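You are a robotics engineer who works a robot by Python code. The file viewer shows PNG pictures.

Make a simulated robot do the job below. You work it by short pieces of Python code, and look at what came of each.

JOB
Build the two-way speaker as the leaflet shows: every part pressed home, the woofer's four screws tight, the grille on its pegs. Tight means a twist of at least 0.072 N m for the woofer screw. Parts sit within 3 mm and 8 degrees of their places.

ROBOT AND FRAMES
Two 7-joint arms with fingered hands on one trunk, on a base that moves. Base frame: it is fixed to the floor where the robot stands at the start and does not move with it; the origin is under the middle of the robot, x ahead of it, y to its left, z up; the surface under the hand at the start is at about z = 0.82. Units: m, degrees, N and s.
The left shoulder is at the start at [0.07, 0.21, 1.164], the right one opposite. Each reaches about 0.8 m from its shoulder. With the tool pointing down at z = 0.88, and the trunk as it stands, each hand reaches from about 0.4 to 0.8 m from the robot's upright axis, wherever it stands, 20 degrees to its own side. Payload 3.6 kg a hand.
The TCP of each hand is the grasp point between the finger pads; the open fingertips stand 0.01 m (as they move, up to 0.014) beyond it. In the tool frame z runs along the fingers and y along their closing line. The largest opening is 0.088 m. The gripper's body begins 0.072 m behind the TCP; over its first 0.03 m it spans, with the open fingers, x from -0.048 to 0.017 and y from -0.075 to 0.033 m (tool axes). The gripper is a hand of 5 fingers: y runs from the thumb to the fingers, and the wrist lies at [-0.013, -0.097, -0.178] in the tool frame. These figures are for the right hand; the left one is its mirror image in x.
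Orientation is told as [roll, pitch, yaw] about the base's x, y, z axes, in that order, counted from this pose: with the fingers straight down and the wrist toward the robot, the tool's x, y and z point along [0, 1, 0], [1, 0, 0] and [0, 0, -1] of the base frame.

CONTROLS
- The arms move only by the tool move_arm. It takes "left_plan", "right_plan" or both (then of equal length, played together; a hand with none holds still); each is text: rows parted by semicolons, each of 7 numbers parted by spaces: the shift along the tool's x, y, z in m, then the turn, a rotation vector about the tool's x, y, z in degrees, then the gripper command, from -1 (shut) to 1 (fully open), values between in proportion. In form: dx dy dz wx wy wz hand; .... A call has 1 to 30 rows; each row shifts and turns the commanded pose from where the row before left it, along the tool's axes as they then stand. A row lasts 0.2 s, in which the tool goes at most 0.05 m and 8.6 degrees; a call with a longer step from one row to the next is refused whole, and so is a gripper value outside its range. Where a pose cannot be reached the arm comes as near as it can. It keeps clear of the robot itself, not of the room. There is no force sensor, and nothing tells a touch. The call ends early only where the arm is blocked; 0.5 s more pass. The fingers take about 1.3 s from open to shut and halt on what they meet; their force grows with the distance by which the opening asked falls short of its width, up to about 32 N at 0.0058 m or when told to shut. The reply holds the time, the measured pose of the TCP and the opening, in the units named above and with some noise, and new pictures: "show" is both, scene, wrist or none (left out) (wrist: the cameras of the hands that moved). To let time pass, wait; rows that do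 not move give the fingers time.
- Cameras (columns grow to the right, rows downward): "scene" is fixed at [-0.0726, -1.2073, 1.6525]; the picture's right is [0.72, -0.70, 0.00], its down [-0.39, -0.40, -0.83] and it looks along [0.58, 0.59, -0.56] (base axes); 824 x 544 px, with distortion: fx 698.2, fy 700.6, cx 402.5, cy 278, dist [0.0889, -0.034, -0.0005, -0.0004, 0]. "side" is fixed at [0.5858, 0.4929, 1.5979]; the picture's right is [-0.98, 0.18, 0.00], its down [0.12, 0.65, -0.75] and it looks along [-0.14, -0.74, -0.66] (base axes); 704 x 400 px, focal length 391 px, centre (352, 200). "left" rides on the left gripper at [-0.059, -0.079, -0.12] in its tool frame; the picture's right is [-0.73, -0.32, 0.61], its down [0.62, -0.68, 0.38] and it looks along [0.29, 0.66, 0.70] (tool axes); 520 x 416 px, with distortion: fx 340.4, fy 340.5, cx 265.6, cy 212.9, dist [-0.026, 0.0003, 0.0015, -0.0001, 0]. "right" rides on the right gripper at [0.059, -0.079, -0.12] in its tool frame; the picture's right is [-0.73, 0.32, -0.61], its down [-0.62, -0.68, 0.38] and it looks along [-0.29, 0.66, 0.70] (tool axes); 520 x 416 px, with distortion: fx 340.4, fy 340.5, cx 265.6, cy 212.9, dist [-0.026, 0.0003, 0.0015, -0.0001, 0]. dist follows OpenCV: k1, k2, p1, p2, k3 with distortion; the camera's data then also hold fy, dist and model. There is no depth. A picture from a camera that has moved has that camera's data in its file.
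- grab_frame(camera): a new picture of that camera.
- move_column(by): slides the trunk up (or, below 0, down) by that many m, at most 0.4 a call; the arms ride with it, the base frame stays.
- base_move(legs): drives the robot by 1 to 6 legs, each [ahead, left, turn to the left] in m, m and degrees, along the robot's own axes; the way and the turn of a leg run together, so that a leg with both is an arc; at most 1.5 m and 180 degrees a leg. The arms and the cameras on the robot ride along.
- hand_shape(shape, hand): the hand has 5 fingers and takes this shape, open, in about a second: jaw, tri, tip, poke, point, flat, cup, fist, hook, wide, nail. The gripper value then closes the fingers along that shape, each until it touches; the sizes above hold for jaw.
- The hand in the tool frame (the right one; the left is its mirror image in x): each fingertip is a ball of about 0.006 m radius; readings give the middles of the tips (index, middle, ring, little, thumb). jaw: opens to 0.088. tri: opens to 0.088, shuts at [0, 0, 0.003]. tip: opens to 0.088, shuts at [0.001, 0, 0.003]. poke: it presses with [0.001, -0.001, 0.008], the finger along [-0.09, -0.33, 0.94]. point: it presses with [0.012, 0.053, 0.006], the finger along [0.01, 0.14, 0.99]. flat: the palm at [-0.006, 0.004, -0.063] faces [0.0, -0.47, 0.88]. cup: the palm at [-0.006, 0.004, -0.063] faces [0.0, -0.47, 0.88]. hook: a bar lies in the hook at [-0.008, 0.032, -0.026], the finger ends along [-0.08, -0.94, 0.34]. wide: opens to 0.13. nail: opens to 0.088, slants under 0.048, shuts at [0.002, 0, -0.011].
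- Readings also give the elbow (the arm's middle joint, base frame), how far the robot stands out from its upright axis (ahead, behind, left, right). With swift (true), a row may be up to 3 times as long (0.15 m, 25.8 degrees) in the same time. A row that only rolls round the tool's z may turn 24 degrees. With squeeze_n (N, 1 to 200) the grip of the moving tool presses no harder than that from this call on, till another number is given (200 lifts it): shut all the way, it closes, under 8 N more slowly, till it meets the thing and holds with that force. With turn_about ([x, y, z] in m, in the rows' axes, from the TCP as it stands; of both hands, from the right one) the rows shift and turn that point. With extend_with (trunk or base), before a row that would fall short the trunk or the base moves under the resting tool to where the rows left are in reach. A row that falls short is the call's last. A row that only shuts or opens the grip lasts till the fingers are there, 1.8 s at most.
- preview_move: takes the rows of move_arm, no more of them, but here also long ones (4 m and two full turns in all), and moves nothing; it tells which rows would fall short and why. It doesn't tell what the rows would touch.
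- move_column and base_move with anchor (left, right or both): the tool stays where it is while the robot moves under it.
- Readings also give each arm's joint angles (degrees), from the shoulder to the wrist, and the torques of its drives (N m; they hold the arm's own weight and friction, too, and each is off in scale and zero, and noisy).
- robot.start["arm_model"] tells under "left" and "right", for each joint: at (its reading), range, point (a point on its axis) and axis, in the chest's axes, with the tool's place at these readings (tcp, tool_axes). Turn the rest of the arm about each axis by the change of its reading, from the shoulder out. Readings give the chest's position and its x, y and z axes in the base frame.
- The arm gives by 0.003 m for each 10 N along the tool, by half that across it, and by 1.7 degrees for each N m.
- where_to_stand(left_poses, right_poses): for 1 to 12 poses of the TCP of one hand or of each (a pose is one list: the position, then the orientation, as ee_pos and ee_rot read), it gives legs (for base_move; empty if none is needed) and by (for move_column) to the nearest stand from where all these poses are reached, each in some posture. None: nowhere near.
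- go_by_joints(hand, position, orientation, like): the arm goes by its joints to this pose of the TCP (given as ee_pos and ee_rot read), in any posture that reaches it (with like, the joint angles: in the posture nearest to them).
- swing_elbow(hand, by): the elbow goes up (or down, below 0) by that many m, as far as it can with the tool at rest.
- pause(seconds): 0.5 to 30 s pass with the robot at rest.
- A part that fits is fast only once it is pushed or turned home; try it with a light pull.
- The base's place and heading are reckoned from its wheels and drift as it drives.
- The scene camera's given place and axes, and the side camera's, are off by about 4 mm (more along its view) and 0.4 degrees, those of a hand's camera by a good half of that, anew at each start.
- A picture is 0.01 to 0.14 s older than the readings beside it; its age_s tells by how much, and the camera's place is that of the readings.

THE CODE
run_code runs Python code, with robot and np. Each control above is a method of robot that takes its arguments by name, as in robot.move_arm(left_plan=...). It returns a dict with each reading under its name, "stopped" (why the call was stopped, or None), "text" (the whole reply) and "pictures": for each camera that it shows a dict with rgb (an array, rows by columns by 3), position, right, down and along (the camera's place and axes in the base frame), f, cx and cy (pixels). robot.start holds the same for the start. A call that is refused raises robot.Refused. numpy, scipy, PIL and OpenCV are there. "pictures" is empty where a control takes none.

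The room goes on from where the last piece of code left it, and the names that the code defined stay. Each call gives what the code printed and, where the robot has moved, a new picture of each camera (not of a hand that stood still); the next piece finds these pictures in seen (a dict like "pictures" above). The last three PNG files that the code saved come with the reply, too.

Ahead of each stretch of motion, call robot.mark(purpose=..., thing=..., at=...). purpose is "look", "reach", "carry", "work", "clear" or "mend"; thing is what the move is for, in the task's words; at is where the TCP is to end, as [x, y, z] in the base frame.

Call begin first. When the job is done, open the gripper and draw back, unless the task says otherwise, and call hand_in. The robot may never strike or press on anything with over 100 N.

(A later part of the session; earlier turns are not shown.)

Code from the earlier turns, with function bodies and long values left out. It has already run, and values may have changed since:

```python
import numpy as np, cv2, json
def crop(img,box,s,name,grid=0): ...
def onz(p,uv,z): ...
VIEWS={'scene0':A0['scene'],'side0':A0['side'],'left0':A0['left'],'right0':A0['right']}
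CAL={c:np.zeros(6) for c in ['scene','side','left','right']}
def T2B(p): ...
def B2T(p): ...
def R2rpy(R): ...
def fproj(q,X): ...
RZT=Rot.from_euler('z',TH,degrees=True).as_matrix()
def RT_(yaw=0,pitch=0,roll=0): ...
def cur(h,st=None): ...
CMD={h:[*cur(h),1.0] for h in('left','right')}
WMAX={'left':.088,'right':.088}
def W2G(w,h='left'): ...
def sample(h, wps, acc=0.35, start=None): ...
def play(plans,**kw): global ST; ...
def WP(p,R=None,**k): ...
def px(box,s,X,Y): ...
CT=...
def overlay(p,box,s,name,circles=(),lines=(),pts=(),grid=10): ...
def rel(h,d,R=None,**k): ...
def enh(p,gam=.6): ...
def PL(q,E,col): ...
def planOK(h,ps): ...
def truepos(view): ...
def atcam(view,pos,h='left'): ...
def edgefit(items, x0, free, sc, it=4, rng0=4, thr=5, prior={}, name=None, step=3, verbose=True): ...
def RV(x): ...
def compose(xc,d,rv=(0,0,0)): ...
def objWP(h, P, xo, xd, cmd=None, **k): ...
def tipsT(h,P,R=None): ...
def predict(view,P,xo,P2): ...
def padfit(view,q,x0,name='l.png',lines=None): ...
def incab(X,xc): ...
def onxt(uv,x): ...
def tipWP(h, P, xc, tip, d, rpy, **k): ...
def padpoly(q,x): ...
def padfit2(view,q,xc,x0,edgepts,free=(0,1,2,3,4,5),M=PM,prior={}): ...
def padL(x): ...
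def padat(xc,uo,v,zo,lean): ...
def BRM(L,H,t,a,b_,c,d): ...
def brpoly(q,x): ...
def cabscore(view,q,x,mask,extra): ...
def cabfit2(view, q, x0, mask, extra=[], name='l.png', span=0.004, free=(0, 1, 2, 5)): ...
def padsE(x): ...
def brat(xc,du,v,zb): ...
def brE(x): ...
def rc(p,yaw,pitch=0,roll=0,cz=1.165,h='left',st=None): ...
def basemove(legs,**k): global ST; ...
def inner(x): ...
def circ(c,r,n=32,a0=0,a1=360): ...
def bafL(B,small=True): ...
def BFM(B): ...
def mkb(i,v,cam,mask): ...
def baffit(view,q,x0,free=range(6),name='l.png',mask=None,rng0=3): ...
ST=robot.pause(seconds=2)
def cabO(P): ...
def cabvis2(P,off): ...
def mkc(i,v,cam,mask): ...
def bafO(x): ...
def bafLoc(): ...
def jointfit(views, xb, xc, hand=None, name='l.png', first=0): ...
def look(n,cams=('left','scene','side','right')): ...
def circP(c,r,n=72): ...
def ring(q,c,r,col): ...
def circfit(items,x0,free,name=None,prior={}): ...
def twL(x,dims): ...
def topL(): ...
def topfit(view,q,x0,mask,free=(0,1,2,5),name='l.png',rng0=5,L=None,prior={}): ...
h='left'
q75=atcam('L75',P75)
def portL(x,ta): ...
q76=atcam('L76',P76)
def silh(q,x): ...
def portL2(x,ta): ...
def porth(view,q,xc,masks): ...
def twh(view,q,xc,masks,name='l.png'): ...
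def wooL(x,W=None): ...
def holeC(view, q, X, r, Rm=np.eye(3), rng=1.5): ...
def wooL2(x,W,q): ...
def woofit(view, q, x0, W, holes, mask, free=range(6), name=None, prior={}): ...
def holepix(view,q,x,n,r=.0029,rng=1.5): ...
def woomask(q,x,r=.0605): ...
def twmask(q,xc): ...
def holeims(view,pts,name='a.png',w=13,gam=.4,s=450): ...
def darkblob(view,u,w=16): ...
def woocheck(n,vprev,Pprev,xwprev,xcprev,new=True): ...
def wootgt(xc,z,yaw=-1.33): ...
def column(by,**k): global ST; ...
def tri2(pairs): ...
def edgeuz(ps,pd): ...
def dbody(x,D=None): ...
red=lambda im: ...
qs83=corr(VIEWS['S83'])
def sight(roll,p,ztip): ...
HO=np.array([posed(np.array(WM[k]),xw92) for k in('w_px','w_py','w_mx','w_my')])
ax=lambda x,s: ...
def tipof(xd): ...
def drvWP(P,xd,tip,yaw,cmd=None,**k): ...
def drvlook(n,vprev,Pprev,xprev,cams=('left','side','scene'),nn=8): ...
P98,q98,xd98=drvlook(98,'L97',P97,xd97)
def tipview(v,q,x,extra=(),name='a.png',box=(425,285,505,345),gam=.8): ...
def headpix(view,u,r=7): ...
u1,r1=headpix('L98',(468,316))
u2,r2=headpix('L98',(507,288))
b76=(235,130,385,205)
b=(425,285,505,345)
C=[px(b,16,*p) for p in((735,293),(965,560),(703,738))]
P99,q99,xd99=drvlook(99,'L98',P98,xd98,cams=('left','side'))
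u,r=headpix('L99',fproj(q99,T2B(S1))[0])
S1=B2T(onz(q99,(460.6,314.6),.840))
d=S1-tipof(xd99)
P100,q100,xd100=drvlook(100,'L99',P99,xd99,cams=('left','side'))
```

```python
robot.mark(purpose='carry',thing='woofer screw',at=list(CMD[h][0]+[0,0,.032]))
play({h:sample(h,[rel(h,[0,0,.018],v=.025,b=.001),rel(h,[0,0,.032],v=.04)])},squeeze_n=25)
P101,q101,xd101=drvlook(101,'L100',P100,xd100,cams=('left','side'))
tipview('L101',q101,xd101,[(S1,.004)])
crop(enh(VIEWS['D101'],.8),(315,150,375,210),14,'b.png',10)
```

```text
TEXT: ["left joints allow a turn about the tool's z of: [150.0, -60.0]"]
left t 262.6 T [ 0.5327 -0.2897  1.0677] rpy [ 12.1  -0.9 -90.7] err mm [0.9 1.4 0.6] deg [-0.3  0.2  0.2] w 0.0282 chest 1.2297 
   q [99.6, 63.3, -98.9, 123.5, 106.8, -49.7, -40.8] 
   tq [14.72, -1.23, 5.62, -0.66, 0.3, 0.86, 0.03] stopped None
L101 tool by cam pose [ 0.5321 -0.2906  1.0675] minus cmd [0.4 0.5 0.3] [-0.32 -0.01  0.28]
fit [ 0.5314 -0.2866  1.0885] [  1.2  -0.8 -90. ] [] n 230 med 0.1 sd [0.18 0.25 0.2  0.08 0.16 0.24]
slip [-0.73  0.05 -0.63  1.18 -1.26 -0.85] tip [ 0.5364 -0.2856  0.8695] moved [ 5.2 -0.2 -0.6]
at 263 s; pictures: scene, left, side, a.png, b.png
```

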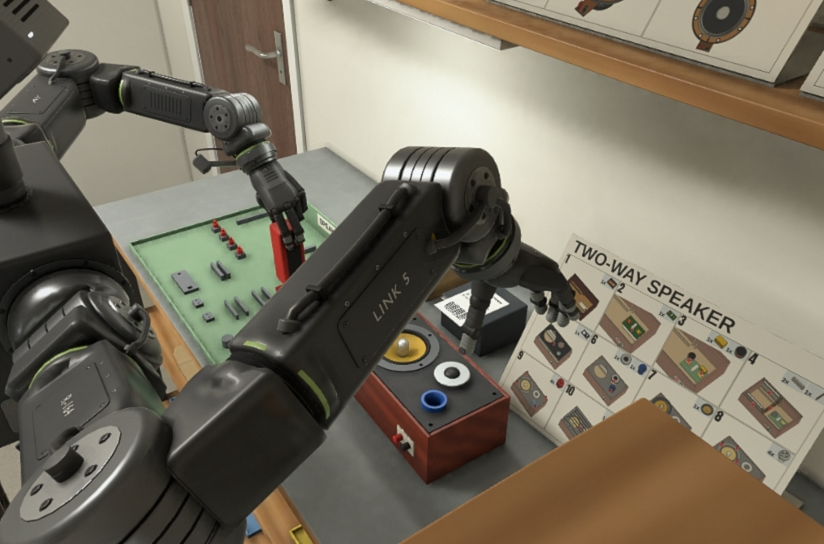

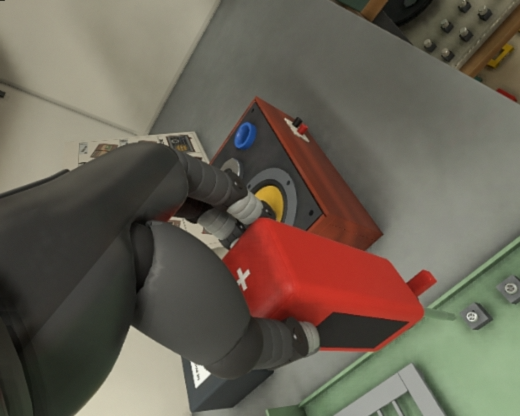

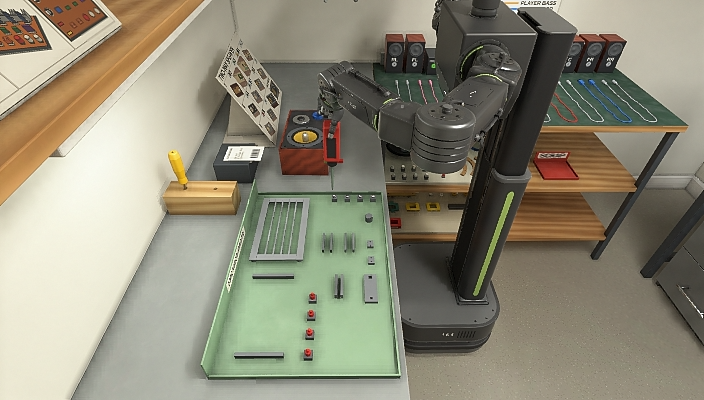

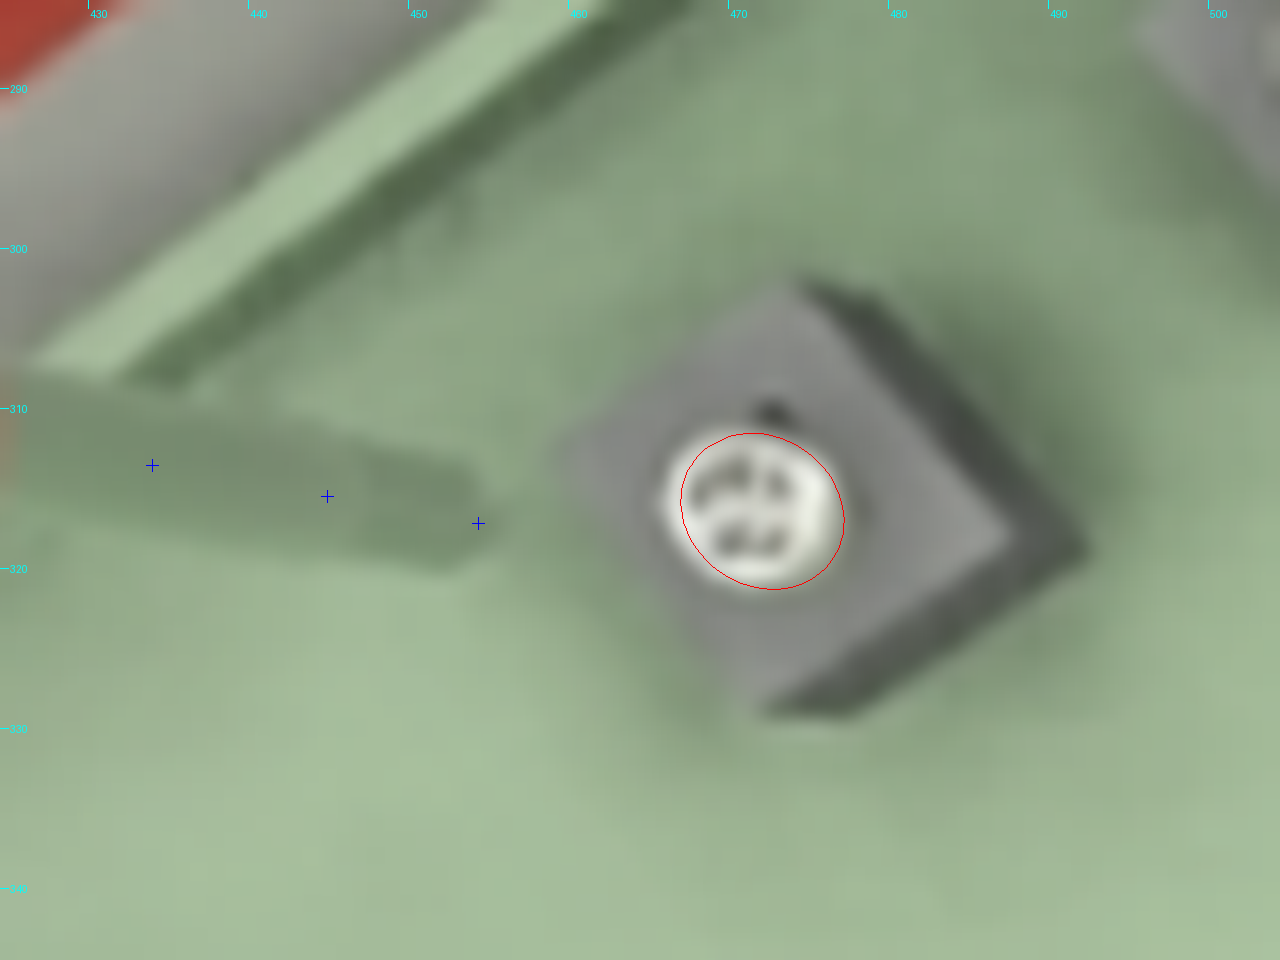

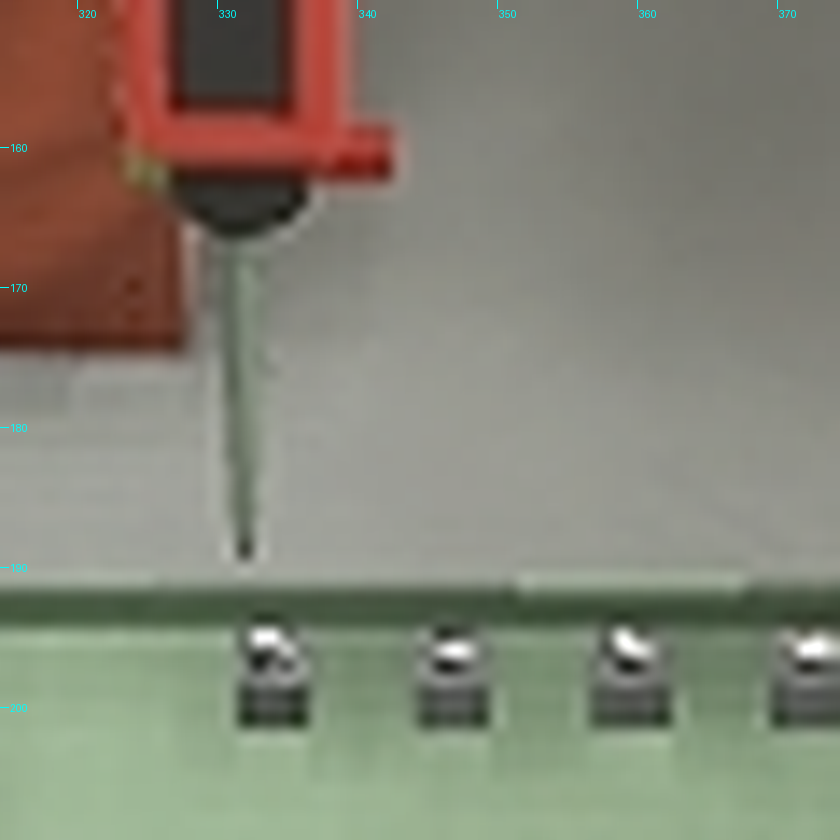

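```python
print(CAL); print(WMAX, CT['right'][0])
SC=np.array([[u,-0.2864,0.8405] for u in(0.5329,0.4940,0.4555,0.4170)])
for yaw in (0,20,35,50):
    print(yaw,[rc(s,yaw,cz=1.23,h='right')[0] for s in SC],[rc(s+[0,0,.13],yaw,cz=1.23,h='right')[0] for s in SC],[rc(s+[0,0,.01],yaw,cz=1.23,h='right')[0] for s in HO],rc(SC[3],yaw,cz=1.23,h='right')[1],rc(HO[2],yaw,cz=1.23,h='right')[1])
print(ST['right_joint angles'],B2T(CMD['right'][0]),R2rpy(RZT.T@CMD['right'][1]))
print([ (j['range']) for j in robot.start['arm_model']['right']['joints']] if 'joints' in robot.start['arm_model']['right'] else robot.start['arm_model']['right'].keys())
```

```text
{'scene': array([ 0.0009,  0.001 , -0.0059,  0.0079, -0.0025, -0.001 ]), 'side': array([ 0.002 , -0.0006,  0.0004,  0.001 , -0.0014,  0.0027]), 'left': array([ 0.0003, -0.0006,  0.0016,  0.0051,  0.0014, -0.001 ]), 'right': array([ 0.0011,  0.0007,  0.0008,  0.0032, -0.0032, -0.0017]), 'st0': array([-0.0021, -0.0003,  0.005 ])}
{'left': 0.088, 'right': 0.088} [ 0.059 -0.079 -0.12 ]
0 [np.float64(0.0), np.float64(0.0), np.float64(0.0), np.float64(1.4)] [np.float64(0.0), np.float64(0.0), np.float64(0.0), np.float64(0.0)] [np.float64(0.0), np.float64(0.0), np.float64(0.0), np.float64(0.0)] [-15, -21, -52, 102, -51, -79, 42] [91, 29, -117, 118, 39, -72, 106]
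20 [np.float64(0.0), np.float64(0.0), np.float64(0.0), np.float64(0.0)] [np.float64(0.0), np.float64(0.0), np.float64(0.0), np.float64(0.0)] [np.float64(0.0), np.float64(0.0), np.float64(0.0), np.float64(0.0)] [79, -11, -125, 107, 32, -78, 120] [65, 40, -87, 118, 34, -70, 66]
35 [np.float64(0.0), np.float64(0.0), np.float64(0.0), np.float64(0.0)] [np.float64(0.0), np.float64(0.0), np.float64(0.0), np.float64(0.0)] [np.float64(0.0), np.float64(0.0), np.float64(0.0), np.float64(0.0)] [67, 1, -114, 110, 21, -75, 93] [57, 42, -77, 116, 40, -63, 42]
50 [np.float64(0.0), np.float64(0.0), np.float64(0.0), np.float64(0.0)] [np.float64(0.0), np.float64(0.0), np.float64(0.0), np.float64(0.0)] [np.float64(0.0), np.float64(0.0), np.float64(0.0), np.float64(0.0)] [43, 10, -91, 110, 15, -72, 51] [54, 42, -71, 113, 52, -58, 19]
[32.0, 110.7, -8.1, 116.3, 103.6, -69.5, 23.3] [ 0.5124 -0.8285  1.2373] [0.1   0.1   0.605]
dict_keys(['at', 'range', 'point', 'axis', 'slides', 'tcp', 'tool_axes'])
at 263 s; pictures: none, as the robot has not moved
```

```python
robot.mark(purpose='reach',thing='woofer screw',at=list(T2B(SC[0])))
ST=robot.hand_shape(shape='nail',hand='right'); CMD['right'][2]=1.
print(ST['right_fingertips'],ST['right_width'])
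# true right command: from its readings
pr=np.mean([B2T(VIEWS[k]['tool'][0]) for k in('R94','R97')],0); print(pr,B2T(cur('right')[0]),B2T(CMD['right'][0]))
CMD['right'][0]=T2B((pr+B2T(cur('right')[0]))/2-[0,.0008,.0006])
Rr=RT_(45)
pl=sample('left',[drvWP(P101,xd101,[.575,-.13,.90],-90,v=.15)])
wr=[WP((0.50,-0.55,1.10),RT_(25),b=.1,g=W2G(.03)),WP(SC[0]+[-.015,-.04,.11],Rr,b=.04,g=W2G(.016)),WP(SC[0]+[0,0,.028],Rr,v=.1)]
prr=sample('right',wr); print(len(pl),len(prr),planOK('left',pl),planOK('right',prr))
```

```text
[[0.0, 0.0487, 0.0021], [-0.0072, -0.0037, -0.0376], [-0.0215, -0.006, -0.0422], [-0.0309, -0.0077, -0.0472], [0.0, -0.05, 0.0009]] 0.0879
[ 0.5188 -0.8264  1.2392] [ 0.5159 -0.8273  1.2376] [ 0.5124 -0.8285  1.2373]
21 rows right hand would fall short: row 12, 13, 14, 15, 16, 17, 18, 19, 20, 21 (row 12: joint 1, 2 at its end (1 is at the shoulder); short by 0.014 m and 1.0 degrees; another posture of the arm reaches the last pose; with extend_with the robot looks for a place from which the rows are in reach)
8 21 True False
at 264 s; pictures: scene, side
```

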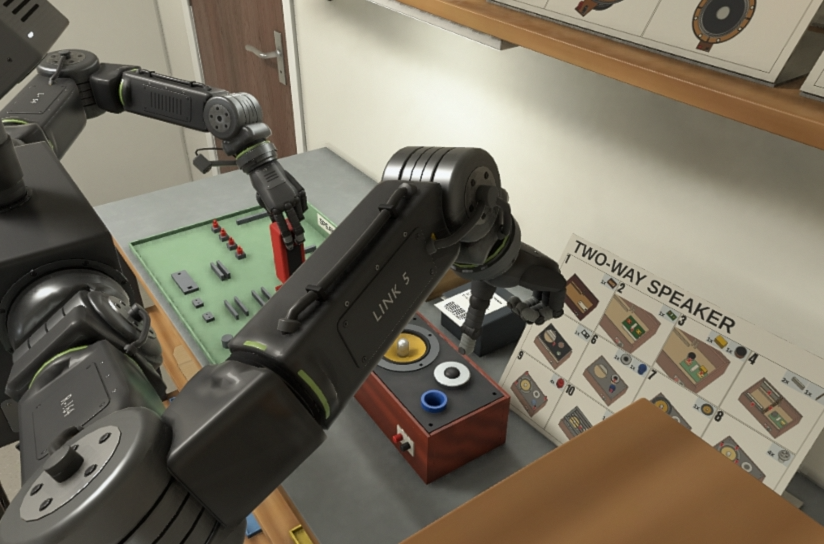

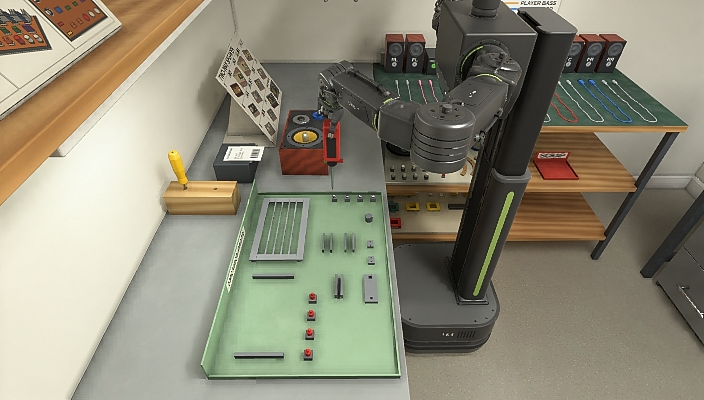

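```python
def tryp(wr):
    prr=sample('right',wr); ok=planOK('right',prr); print(ok,len(prr)); return prr
end=[WP(SC[0]+[-.015,-.04,.11],Rr,b=.04,g=W2G(.016)),WP(SC[0]+[0,0,.028],Rr,v=.1)]
for via,yaw in (((0.55,-0.70,1.0),15),((0.60,-0.60,1.02),25),((0.62,-0.62,1.15),25),((0.58,-0.72,0.99),40),((0.50,-0.72,0.99),0)):
    print(via,yaw); tryp([WP(via,RT_(yaw),b=.1,g=W2G(.03))]+end)
print(robot.start['arm_model']['right']['range'])
```

```text
(0.55, -0.7, 1.0) 15
True 22
(0.6, -0.6, 1.02) 25
22 rows right hand would fall short: row 13, 14, 15, 16, 17, 18, 19, 20, 21, 22 (row 13: joint 1, 2 at its end (1 is at the shoulder); short by 0.029 m and 2.0 degrees; another posture of the arm reaches the last pose; with extend_with the robot looks for a place from which the rows are in reach)
False 22
(0.62, -0.62, 1.15) 25
22 rows right hand would fall short: row 13, 14, 15, 16, 17, 18, 19, 20, 21, 22 (row 13: joint 1, 2 at its end (1 is at the shoulder); short by 0.027 m and 1.0 degrees; another posture of the arm reaches the last pose; with extend_with the robot looks for a place from which the rows are in reach)
False 22
(0.58, -0.72, 0.99) 40
True 23
(0.5, -0.72, 0.99) 0
True 22
[[-66.0, 170.0], [-23.0, 147.0], [-147.0, 147.0], [2.0, 144.0], [-164.0, 164.0], [-81.0, 81.0], [-172.0, 172.0]]
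at 264 s; pictures: scene, side
```

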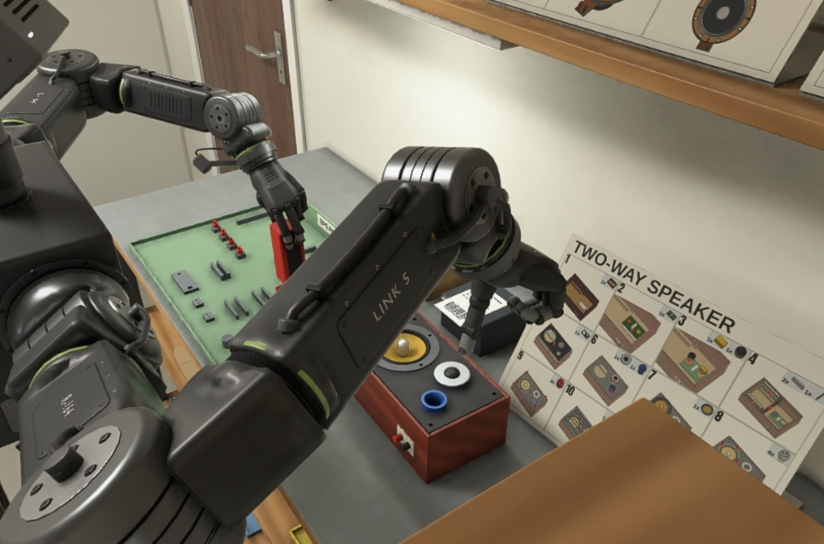

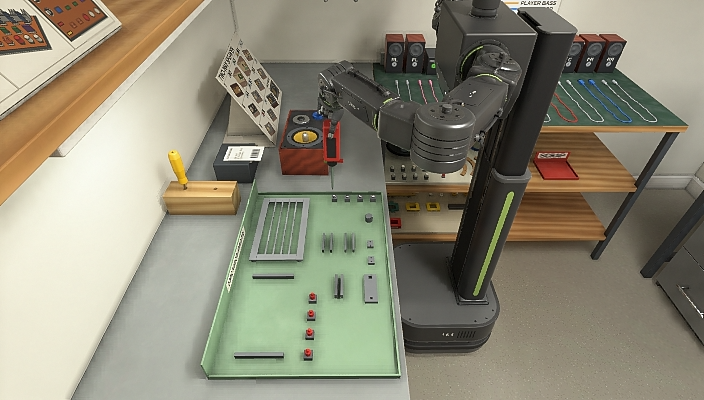

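```python
wr=[WP((0.51,-0.72,0.995),RT_(15),b=.1,g=W2G(.03)),WP(SC[0]+[-.015,-.045,.125],Rr,b=.04,g=W2G(.016)),WP(SC[0]+[0,0,.028],Rr,v=.1)]
prr=sample('right',wr)
if planOK('right',prr): play({'left':pl,'right':prr},squeeze_n=25)
look(102)
print(ST['right_fingertips'])
crop(enh(VIEWS['R102'],.7),(130,190,330,390),5.5,'a.png',10)
```

```text
TEXT: ["left joints allow a turn about the tool's z of: [40.0, -160.0]", "right joints allow a turn about the tool's z of: [70.0, -110.0]"]
left t 269.4 T [ 0.5755 -0.1326  1.0956] rpy [ 11.2  -1.2 -90.8] err mm [ 0.6  2.  -2.1] deg [-0.4 -0.2  0.2] w 0.0286 chest 1.2316 
   q [99.5, 74.3, -94.0, 101.9, 124.7, -69.5, -72.0] 
   tq [13.91, -2.35, 5.96, -0.5, 0.64, 0.53, 0.07] stopped None
right t 269.4 T [ 0.5309 -0.2846  0.8701] rpy [-0.1  0.  44.8] err mm [-2.   1.8  1.6] deg [-0.1 -0.1 -0.2] w 0.0153 chest 1.2316 
   q [63.6, 9.0, -96.0, 97.7, 31.9, -60.8, 56.9] 
   tq [11.95, -2.47, 5.57, 2.44, -0.26, 0.27, 0.03] stopped None
L102 tool by cam pose [ 0.574  -0.1336  1.0958] minus cmd [-0.9  1.  -1.8] [-0.4  -0.22  0.17]
R102 tool by cam pose [ 0.531  -0.2856  0.8693] minus cmd [-1.9  0.8  0.8] [-0.12 -0.29 -0.12]
[[0.0013, 0.0136, -0.0097], [-0.0063, -0.0025, -0.0391], [-0.0211, -0.006, -0.0457], [-0.0314, -0.0068, -0.0515], [0.0015, -0.0144, -0.0125]]
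at 269 s; pictures: scene, right, left, side, a.png
```

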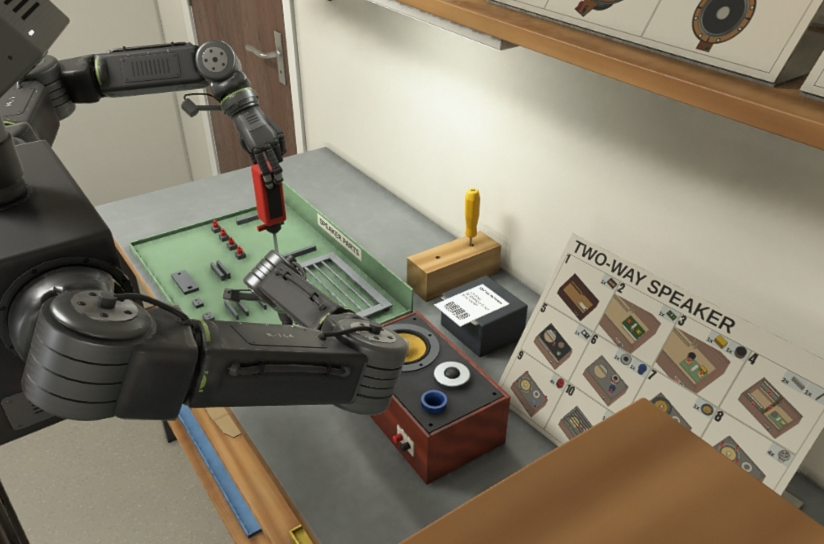

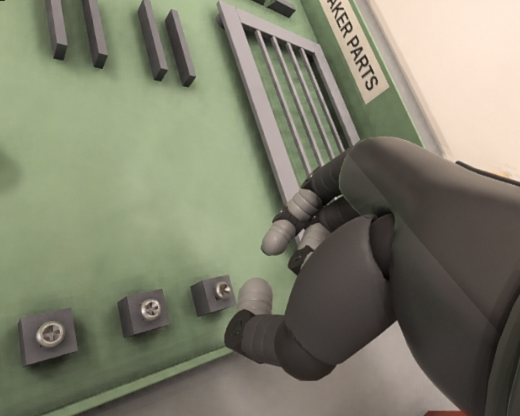

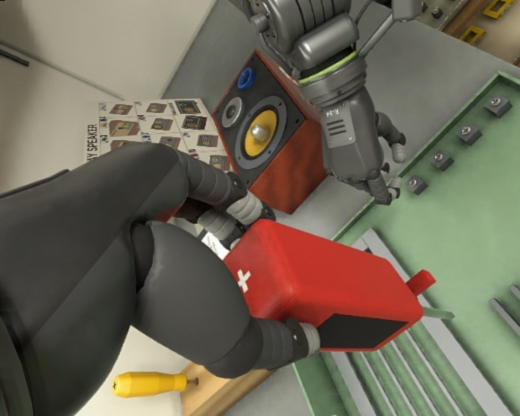

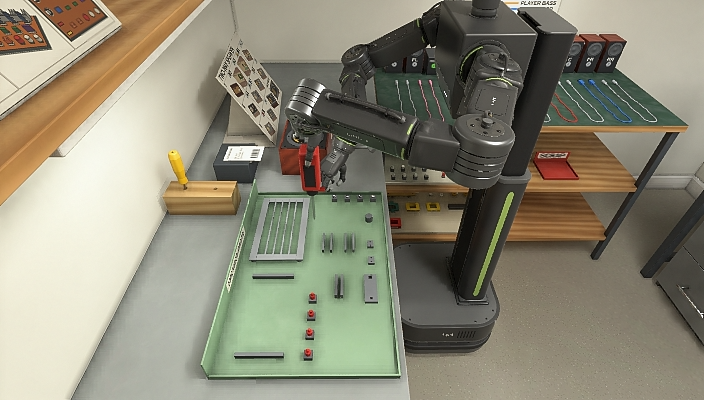

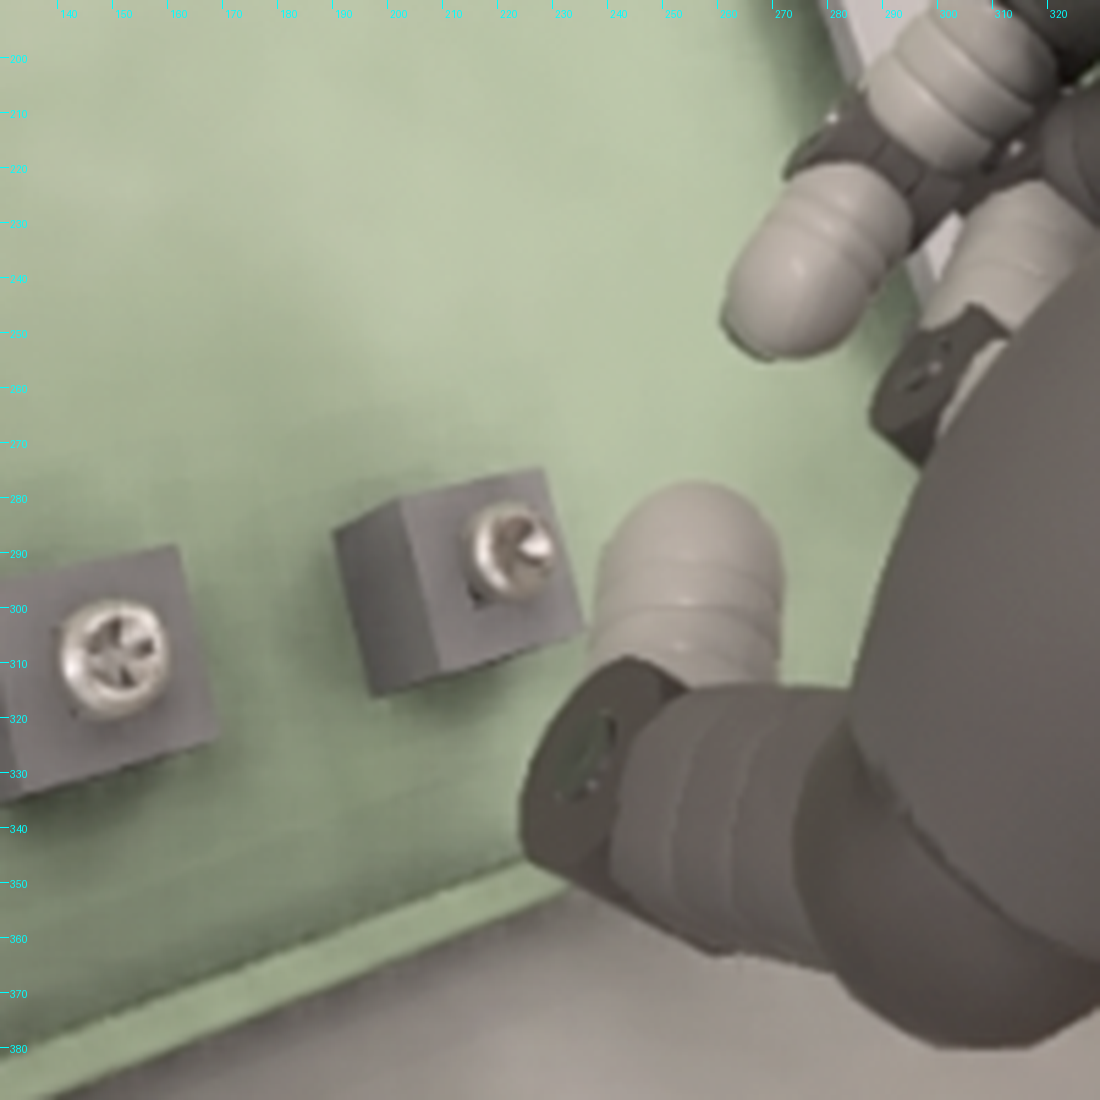

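```python
def trueR(view):
    p=VIEWS[view]; return (B2T(p['tool'][0])+B2T(p['ee'][0]))/2
def camR(view,P=None):
    P=trueR(view) if P is None else P
    return P,atcam(view,P,'right')
PR,qr=camR('R102'); print(PR)
PL102=truepos('L102'); ql=atcam('L102',PL102)
tp=tipsT('right',PR); print(tp)
def ballc(q,X,r,col): 
    c=T2B(X); d=np.linalg.norm(c-q['position']); w=(c-q['position'])/d; a=np.cross(w,[0,0,1.]); a/=np.linalg.norm(a); b_=np.cross(w,a); t=np.linspace(0,2*np.pi,40)
    return (fproj(q,c+r*(np.outer(np.cos(t),a)+np.outer(np.sin(t),b_))),col)
def blockE(c,zt=.8372,a=.0082):
    S=np.array([[-1,-1],[1,-1],[1,1],[-1,1],[-1,-1]])*a+c[:2]; T=np.c_[S,np.full(5,zt)]; B=np.c_[S,np.full(5,.8235)]
    return [T[i:i+2] for i in range(4)]+[B[i:i+2] for i in range(4)]+[np.array([T[i],B[i]]) for i in range(4)]
E=sum([blockE(s) for s in SC],[])
overlay(enh(VIEWS['R102'],.7),(10,210,320,380),4.5,'a.png',lines=[ballc(qr,tp[i],.006,(0,255,255)) for i in(0,4)]+PL(qr,E,(255,255,0)))
overlay(enh(VIEWS['L102'],.7),(350,85,520,215),8,'b.png',lines=[ballc(ql,tp[i],.006,(0,255,255)) for i in(0,4)]+PL(ql,E,(255,255,0)))
```

```text
[ 0.531  -0.2851  0.8697]
[[ 0.5397 -0.2746  0.8794]
 [ 0.5336 -0.2913  0.9088]
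 [ 0.5416 -0.3043  0.9154]
 [ 0.5484 -0.3121  0.9212]
 [ 0.5197 -0.2942  0.8822]]
at 269 s; pictures: a.png, b.png
```

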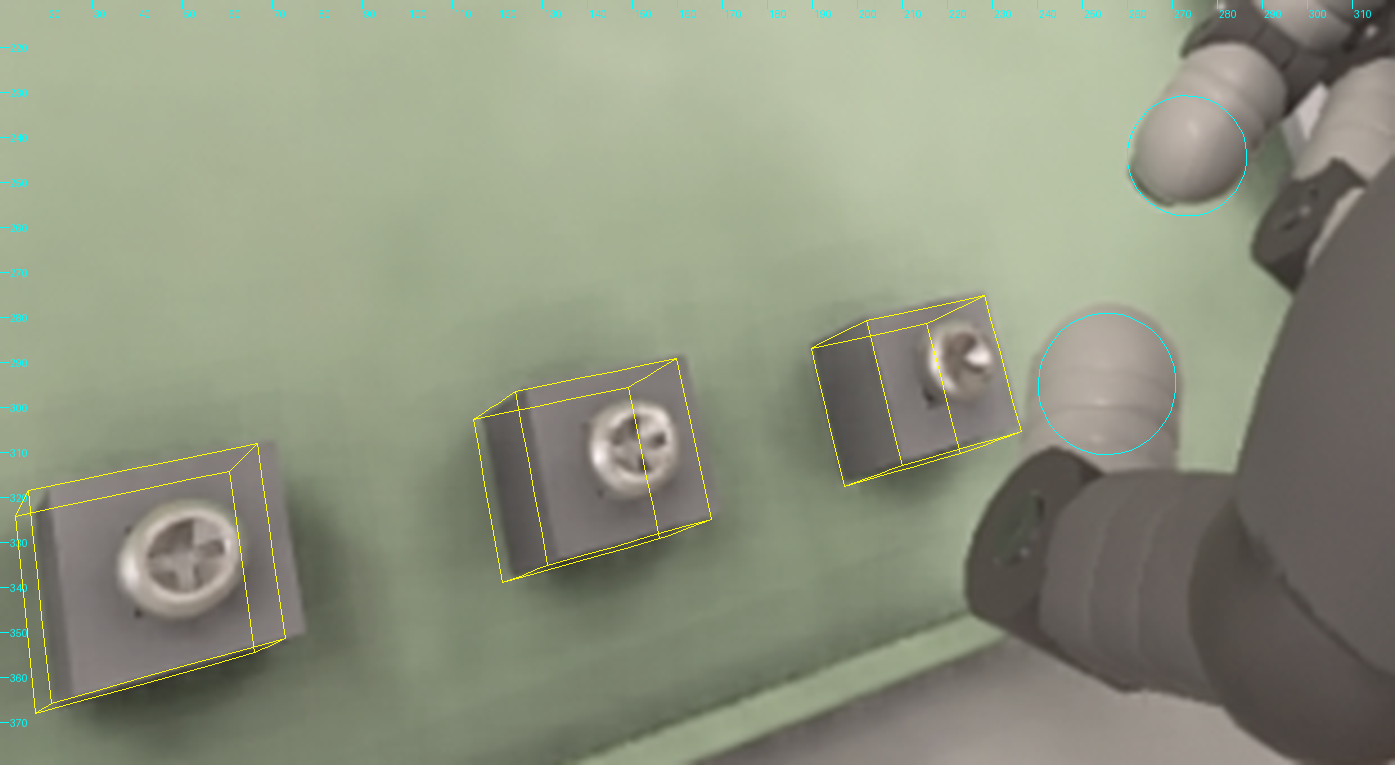

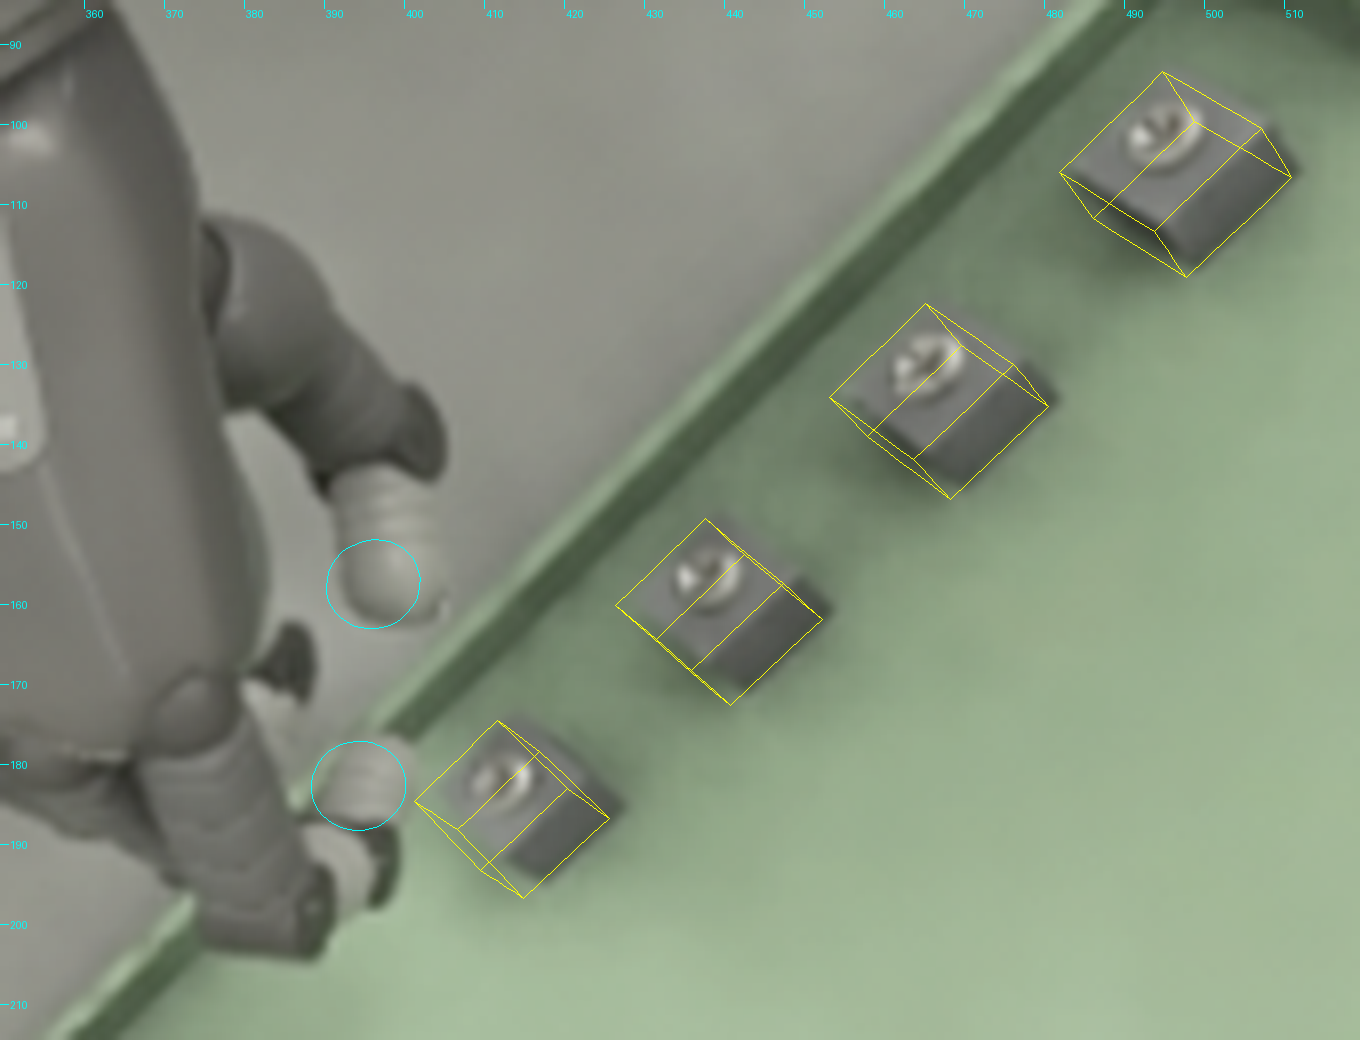

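```python
def blockfit(view,q,c0,free=(0,1),zt=.8372,name=None,mask=()):
    cam=B2T(q['position'])
    def L(x):
        E=blockE(x,x[2],x[3]); out=E[:4]
        return np.array(out)
    return edgefit([dict(view=view,cam=q,lines=L,ds=.0008,mask=list(mask))],[c0[0],c0[1],zt,.0082],free,[.001]*4,rng0=4,thr=3,name=name)
def headfit(view,q,c0,mask=(),name=None,free=(0,1)):
    # outline of a pan head: widest ring 1.5 mm under its top
    return edgefit([dict(view=view,cam=q,lines=lambda x:np.array(circ(x[:3],x[3],24)),ds=.0005,mask=list(mask))],[c0[0],c0[1],c0[2],.004],free,[.001]*4,rng0=3,thr=4,name=name)
for i,du in((0,0),(1,.0007),(2,.0012)): blockfit('R102',qr,SC[i]+[du,0,0],free=(0,1,3))
for i,du in((1,.0007),(2,.0012),(0,.0005)): hx=headfit('R102',qr,np.r_[SC[i][:2]+[du,0],.8392],free=(0,1,3),name='l.png')
```

```text
edgefit [ 533.03 -285.94    8.22] n 80 med 0.1 sd [0.15 0.16 0.11]
edgefit [ 494.99 -286.14    8.22] n 80 med 0.07 sd [0.15 0.14 0.11]
edgefit [ 456.95 -286.43    8.25] n 80 med 0.11 sd [0.09 0.13 0.08]
edgefit [ 494.76 -286.44    3.73] n 68 med 0.35 sd [0.17 0.23 0.13]
edgefit [ 456.74 -286.39    4.19] n 72 med 0.17 sd [0.09 0.13 0.08]
edgefit [ 533.89 -285.56    3.76] n 68 med 0.29 sd [0.28 0.26 0.18]
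at 269 s; pictures: l.png
```

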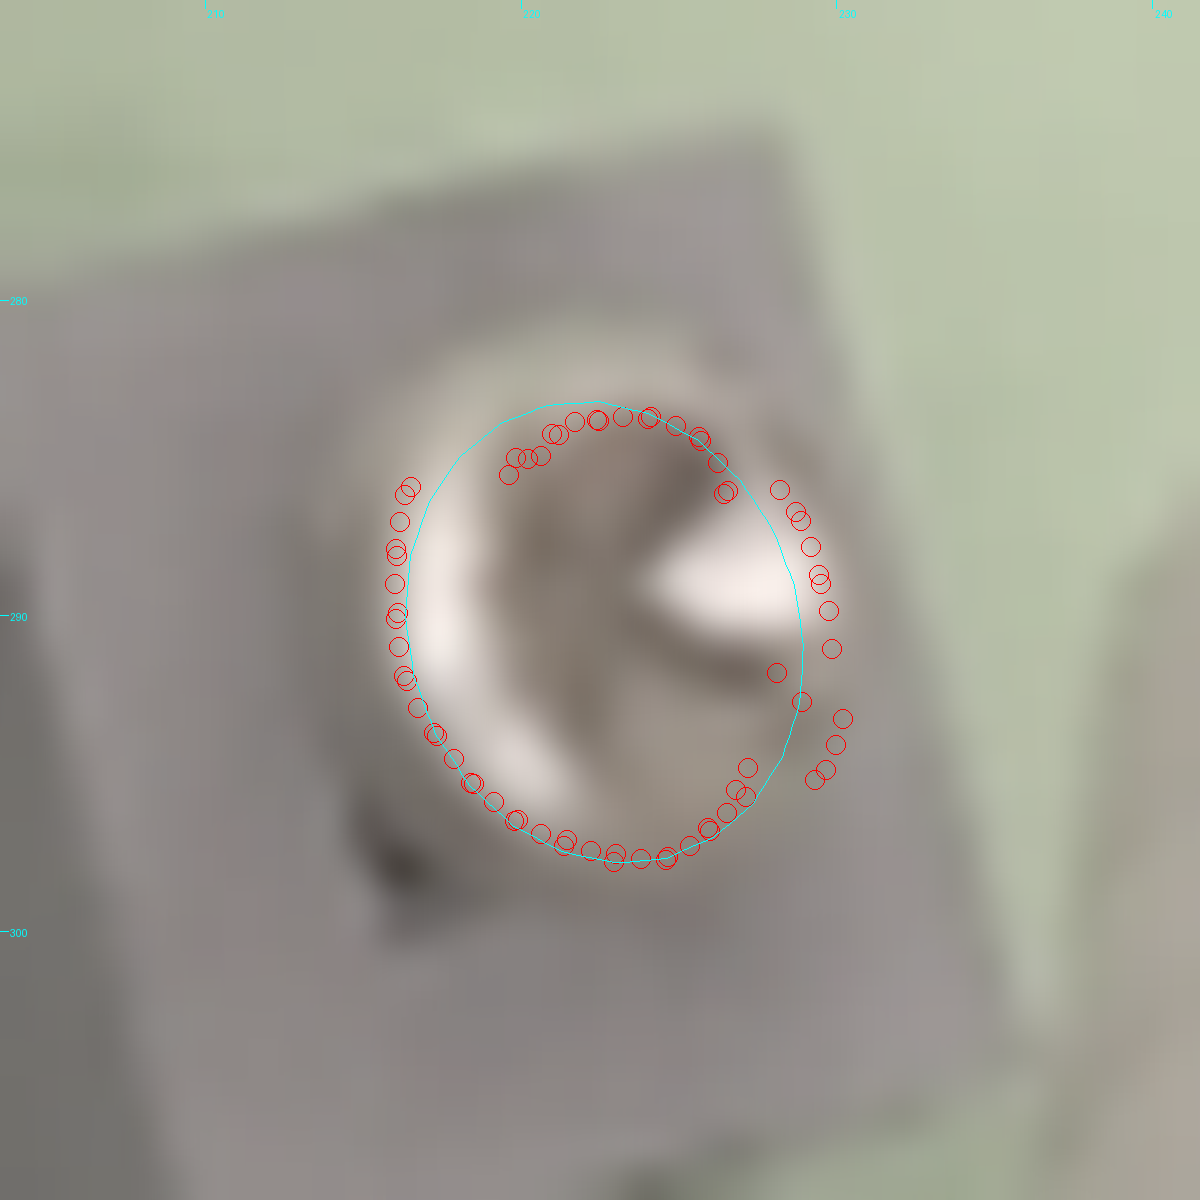

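```python
r='right'
S=np.array([.5339,-.2853,.8372]); NO=np.array([.0014,-.0002,0])
tgt=S-B2T(Rr@NO)+[0,0,.002]; d=tgt-PR; print(d*1000)
ps=sample(r,[rel(r,np.r_[d[:2],-.015],v=.06,b=.004),rel(r,d,v=.04)]); g=W2G(.0125); ps=[(a,b,g) for a,b,c in ps]
play({r:ps},squeeze_n=5)
look(103,('right','left'))
PR,qr=camR('R103'); tp=tipsT(r,PR); print(ST['right_fingertips'],tp[[0,4]])
overlay(enh(VIEWS['R103'],.7),(200,215,320,335),9,'a.png',lines=[ballc(qr,tp[i],.006,(0,255,255)) for i in(0,4)]+PL(qr,blockE([.53303,-.28594])[:4],(255,255,0)))
crop(enh(VIEWS['L103'],.7),(375,140,445,210),14,'b.png',10)
```

```text
[  4.0718  -1.0325 -30.4809]
TEXT: ["right joints allow a turn about the tool's z of: [70.0, -40.0]"]
right t 270.7 T [ 0.5348 -0.286   0.84  ] rpy [-0.1  0.  45. ] err mm [-2.2  1.5  2. ] deg [-0.1 -0.1  0. ] w 0.0115 chest 1.2313 
   q [61.4, 8.3, -98.2, 93.1, 29.6, -56.4, 57.0] 
   tq [11.21, -2.22, 5.42, 2.44, -0.38, 0.29, 0.08] stopped None
L103 tool by cam pose [ 0.574  -0.134   1.0959] minus cmd [-0.9  0.6 -1.7] [-0.4  -0.22  0.16]
R103 tool by cam pose [ 0.5356 -0.2869  0.839 ] minus cmd [-1.4  0.6  0.9] [-0.17 -0.17 -0.03]
[[0.002, 0.0125, -0.0105], [-0.0072, -0.0041, -0.0405], [-0.0211, -0.006, -0.0457], [-0.0299, -0.007, -0.0518], [0.0021, -0.0129, -0.0103]] [[ 0.5426 -0.2762  0.85  ]
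 [ 0.5246 -0.2941  0.8498]]
at 271 s; pictures: scene, right, side, a.png, b.png
```

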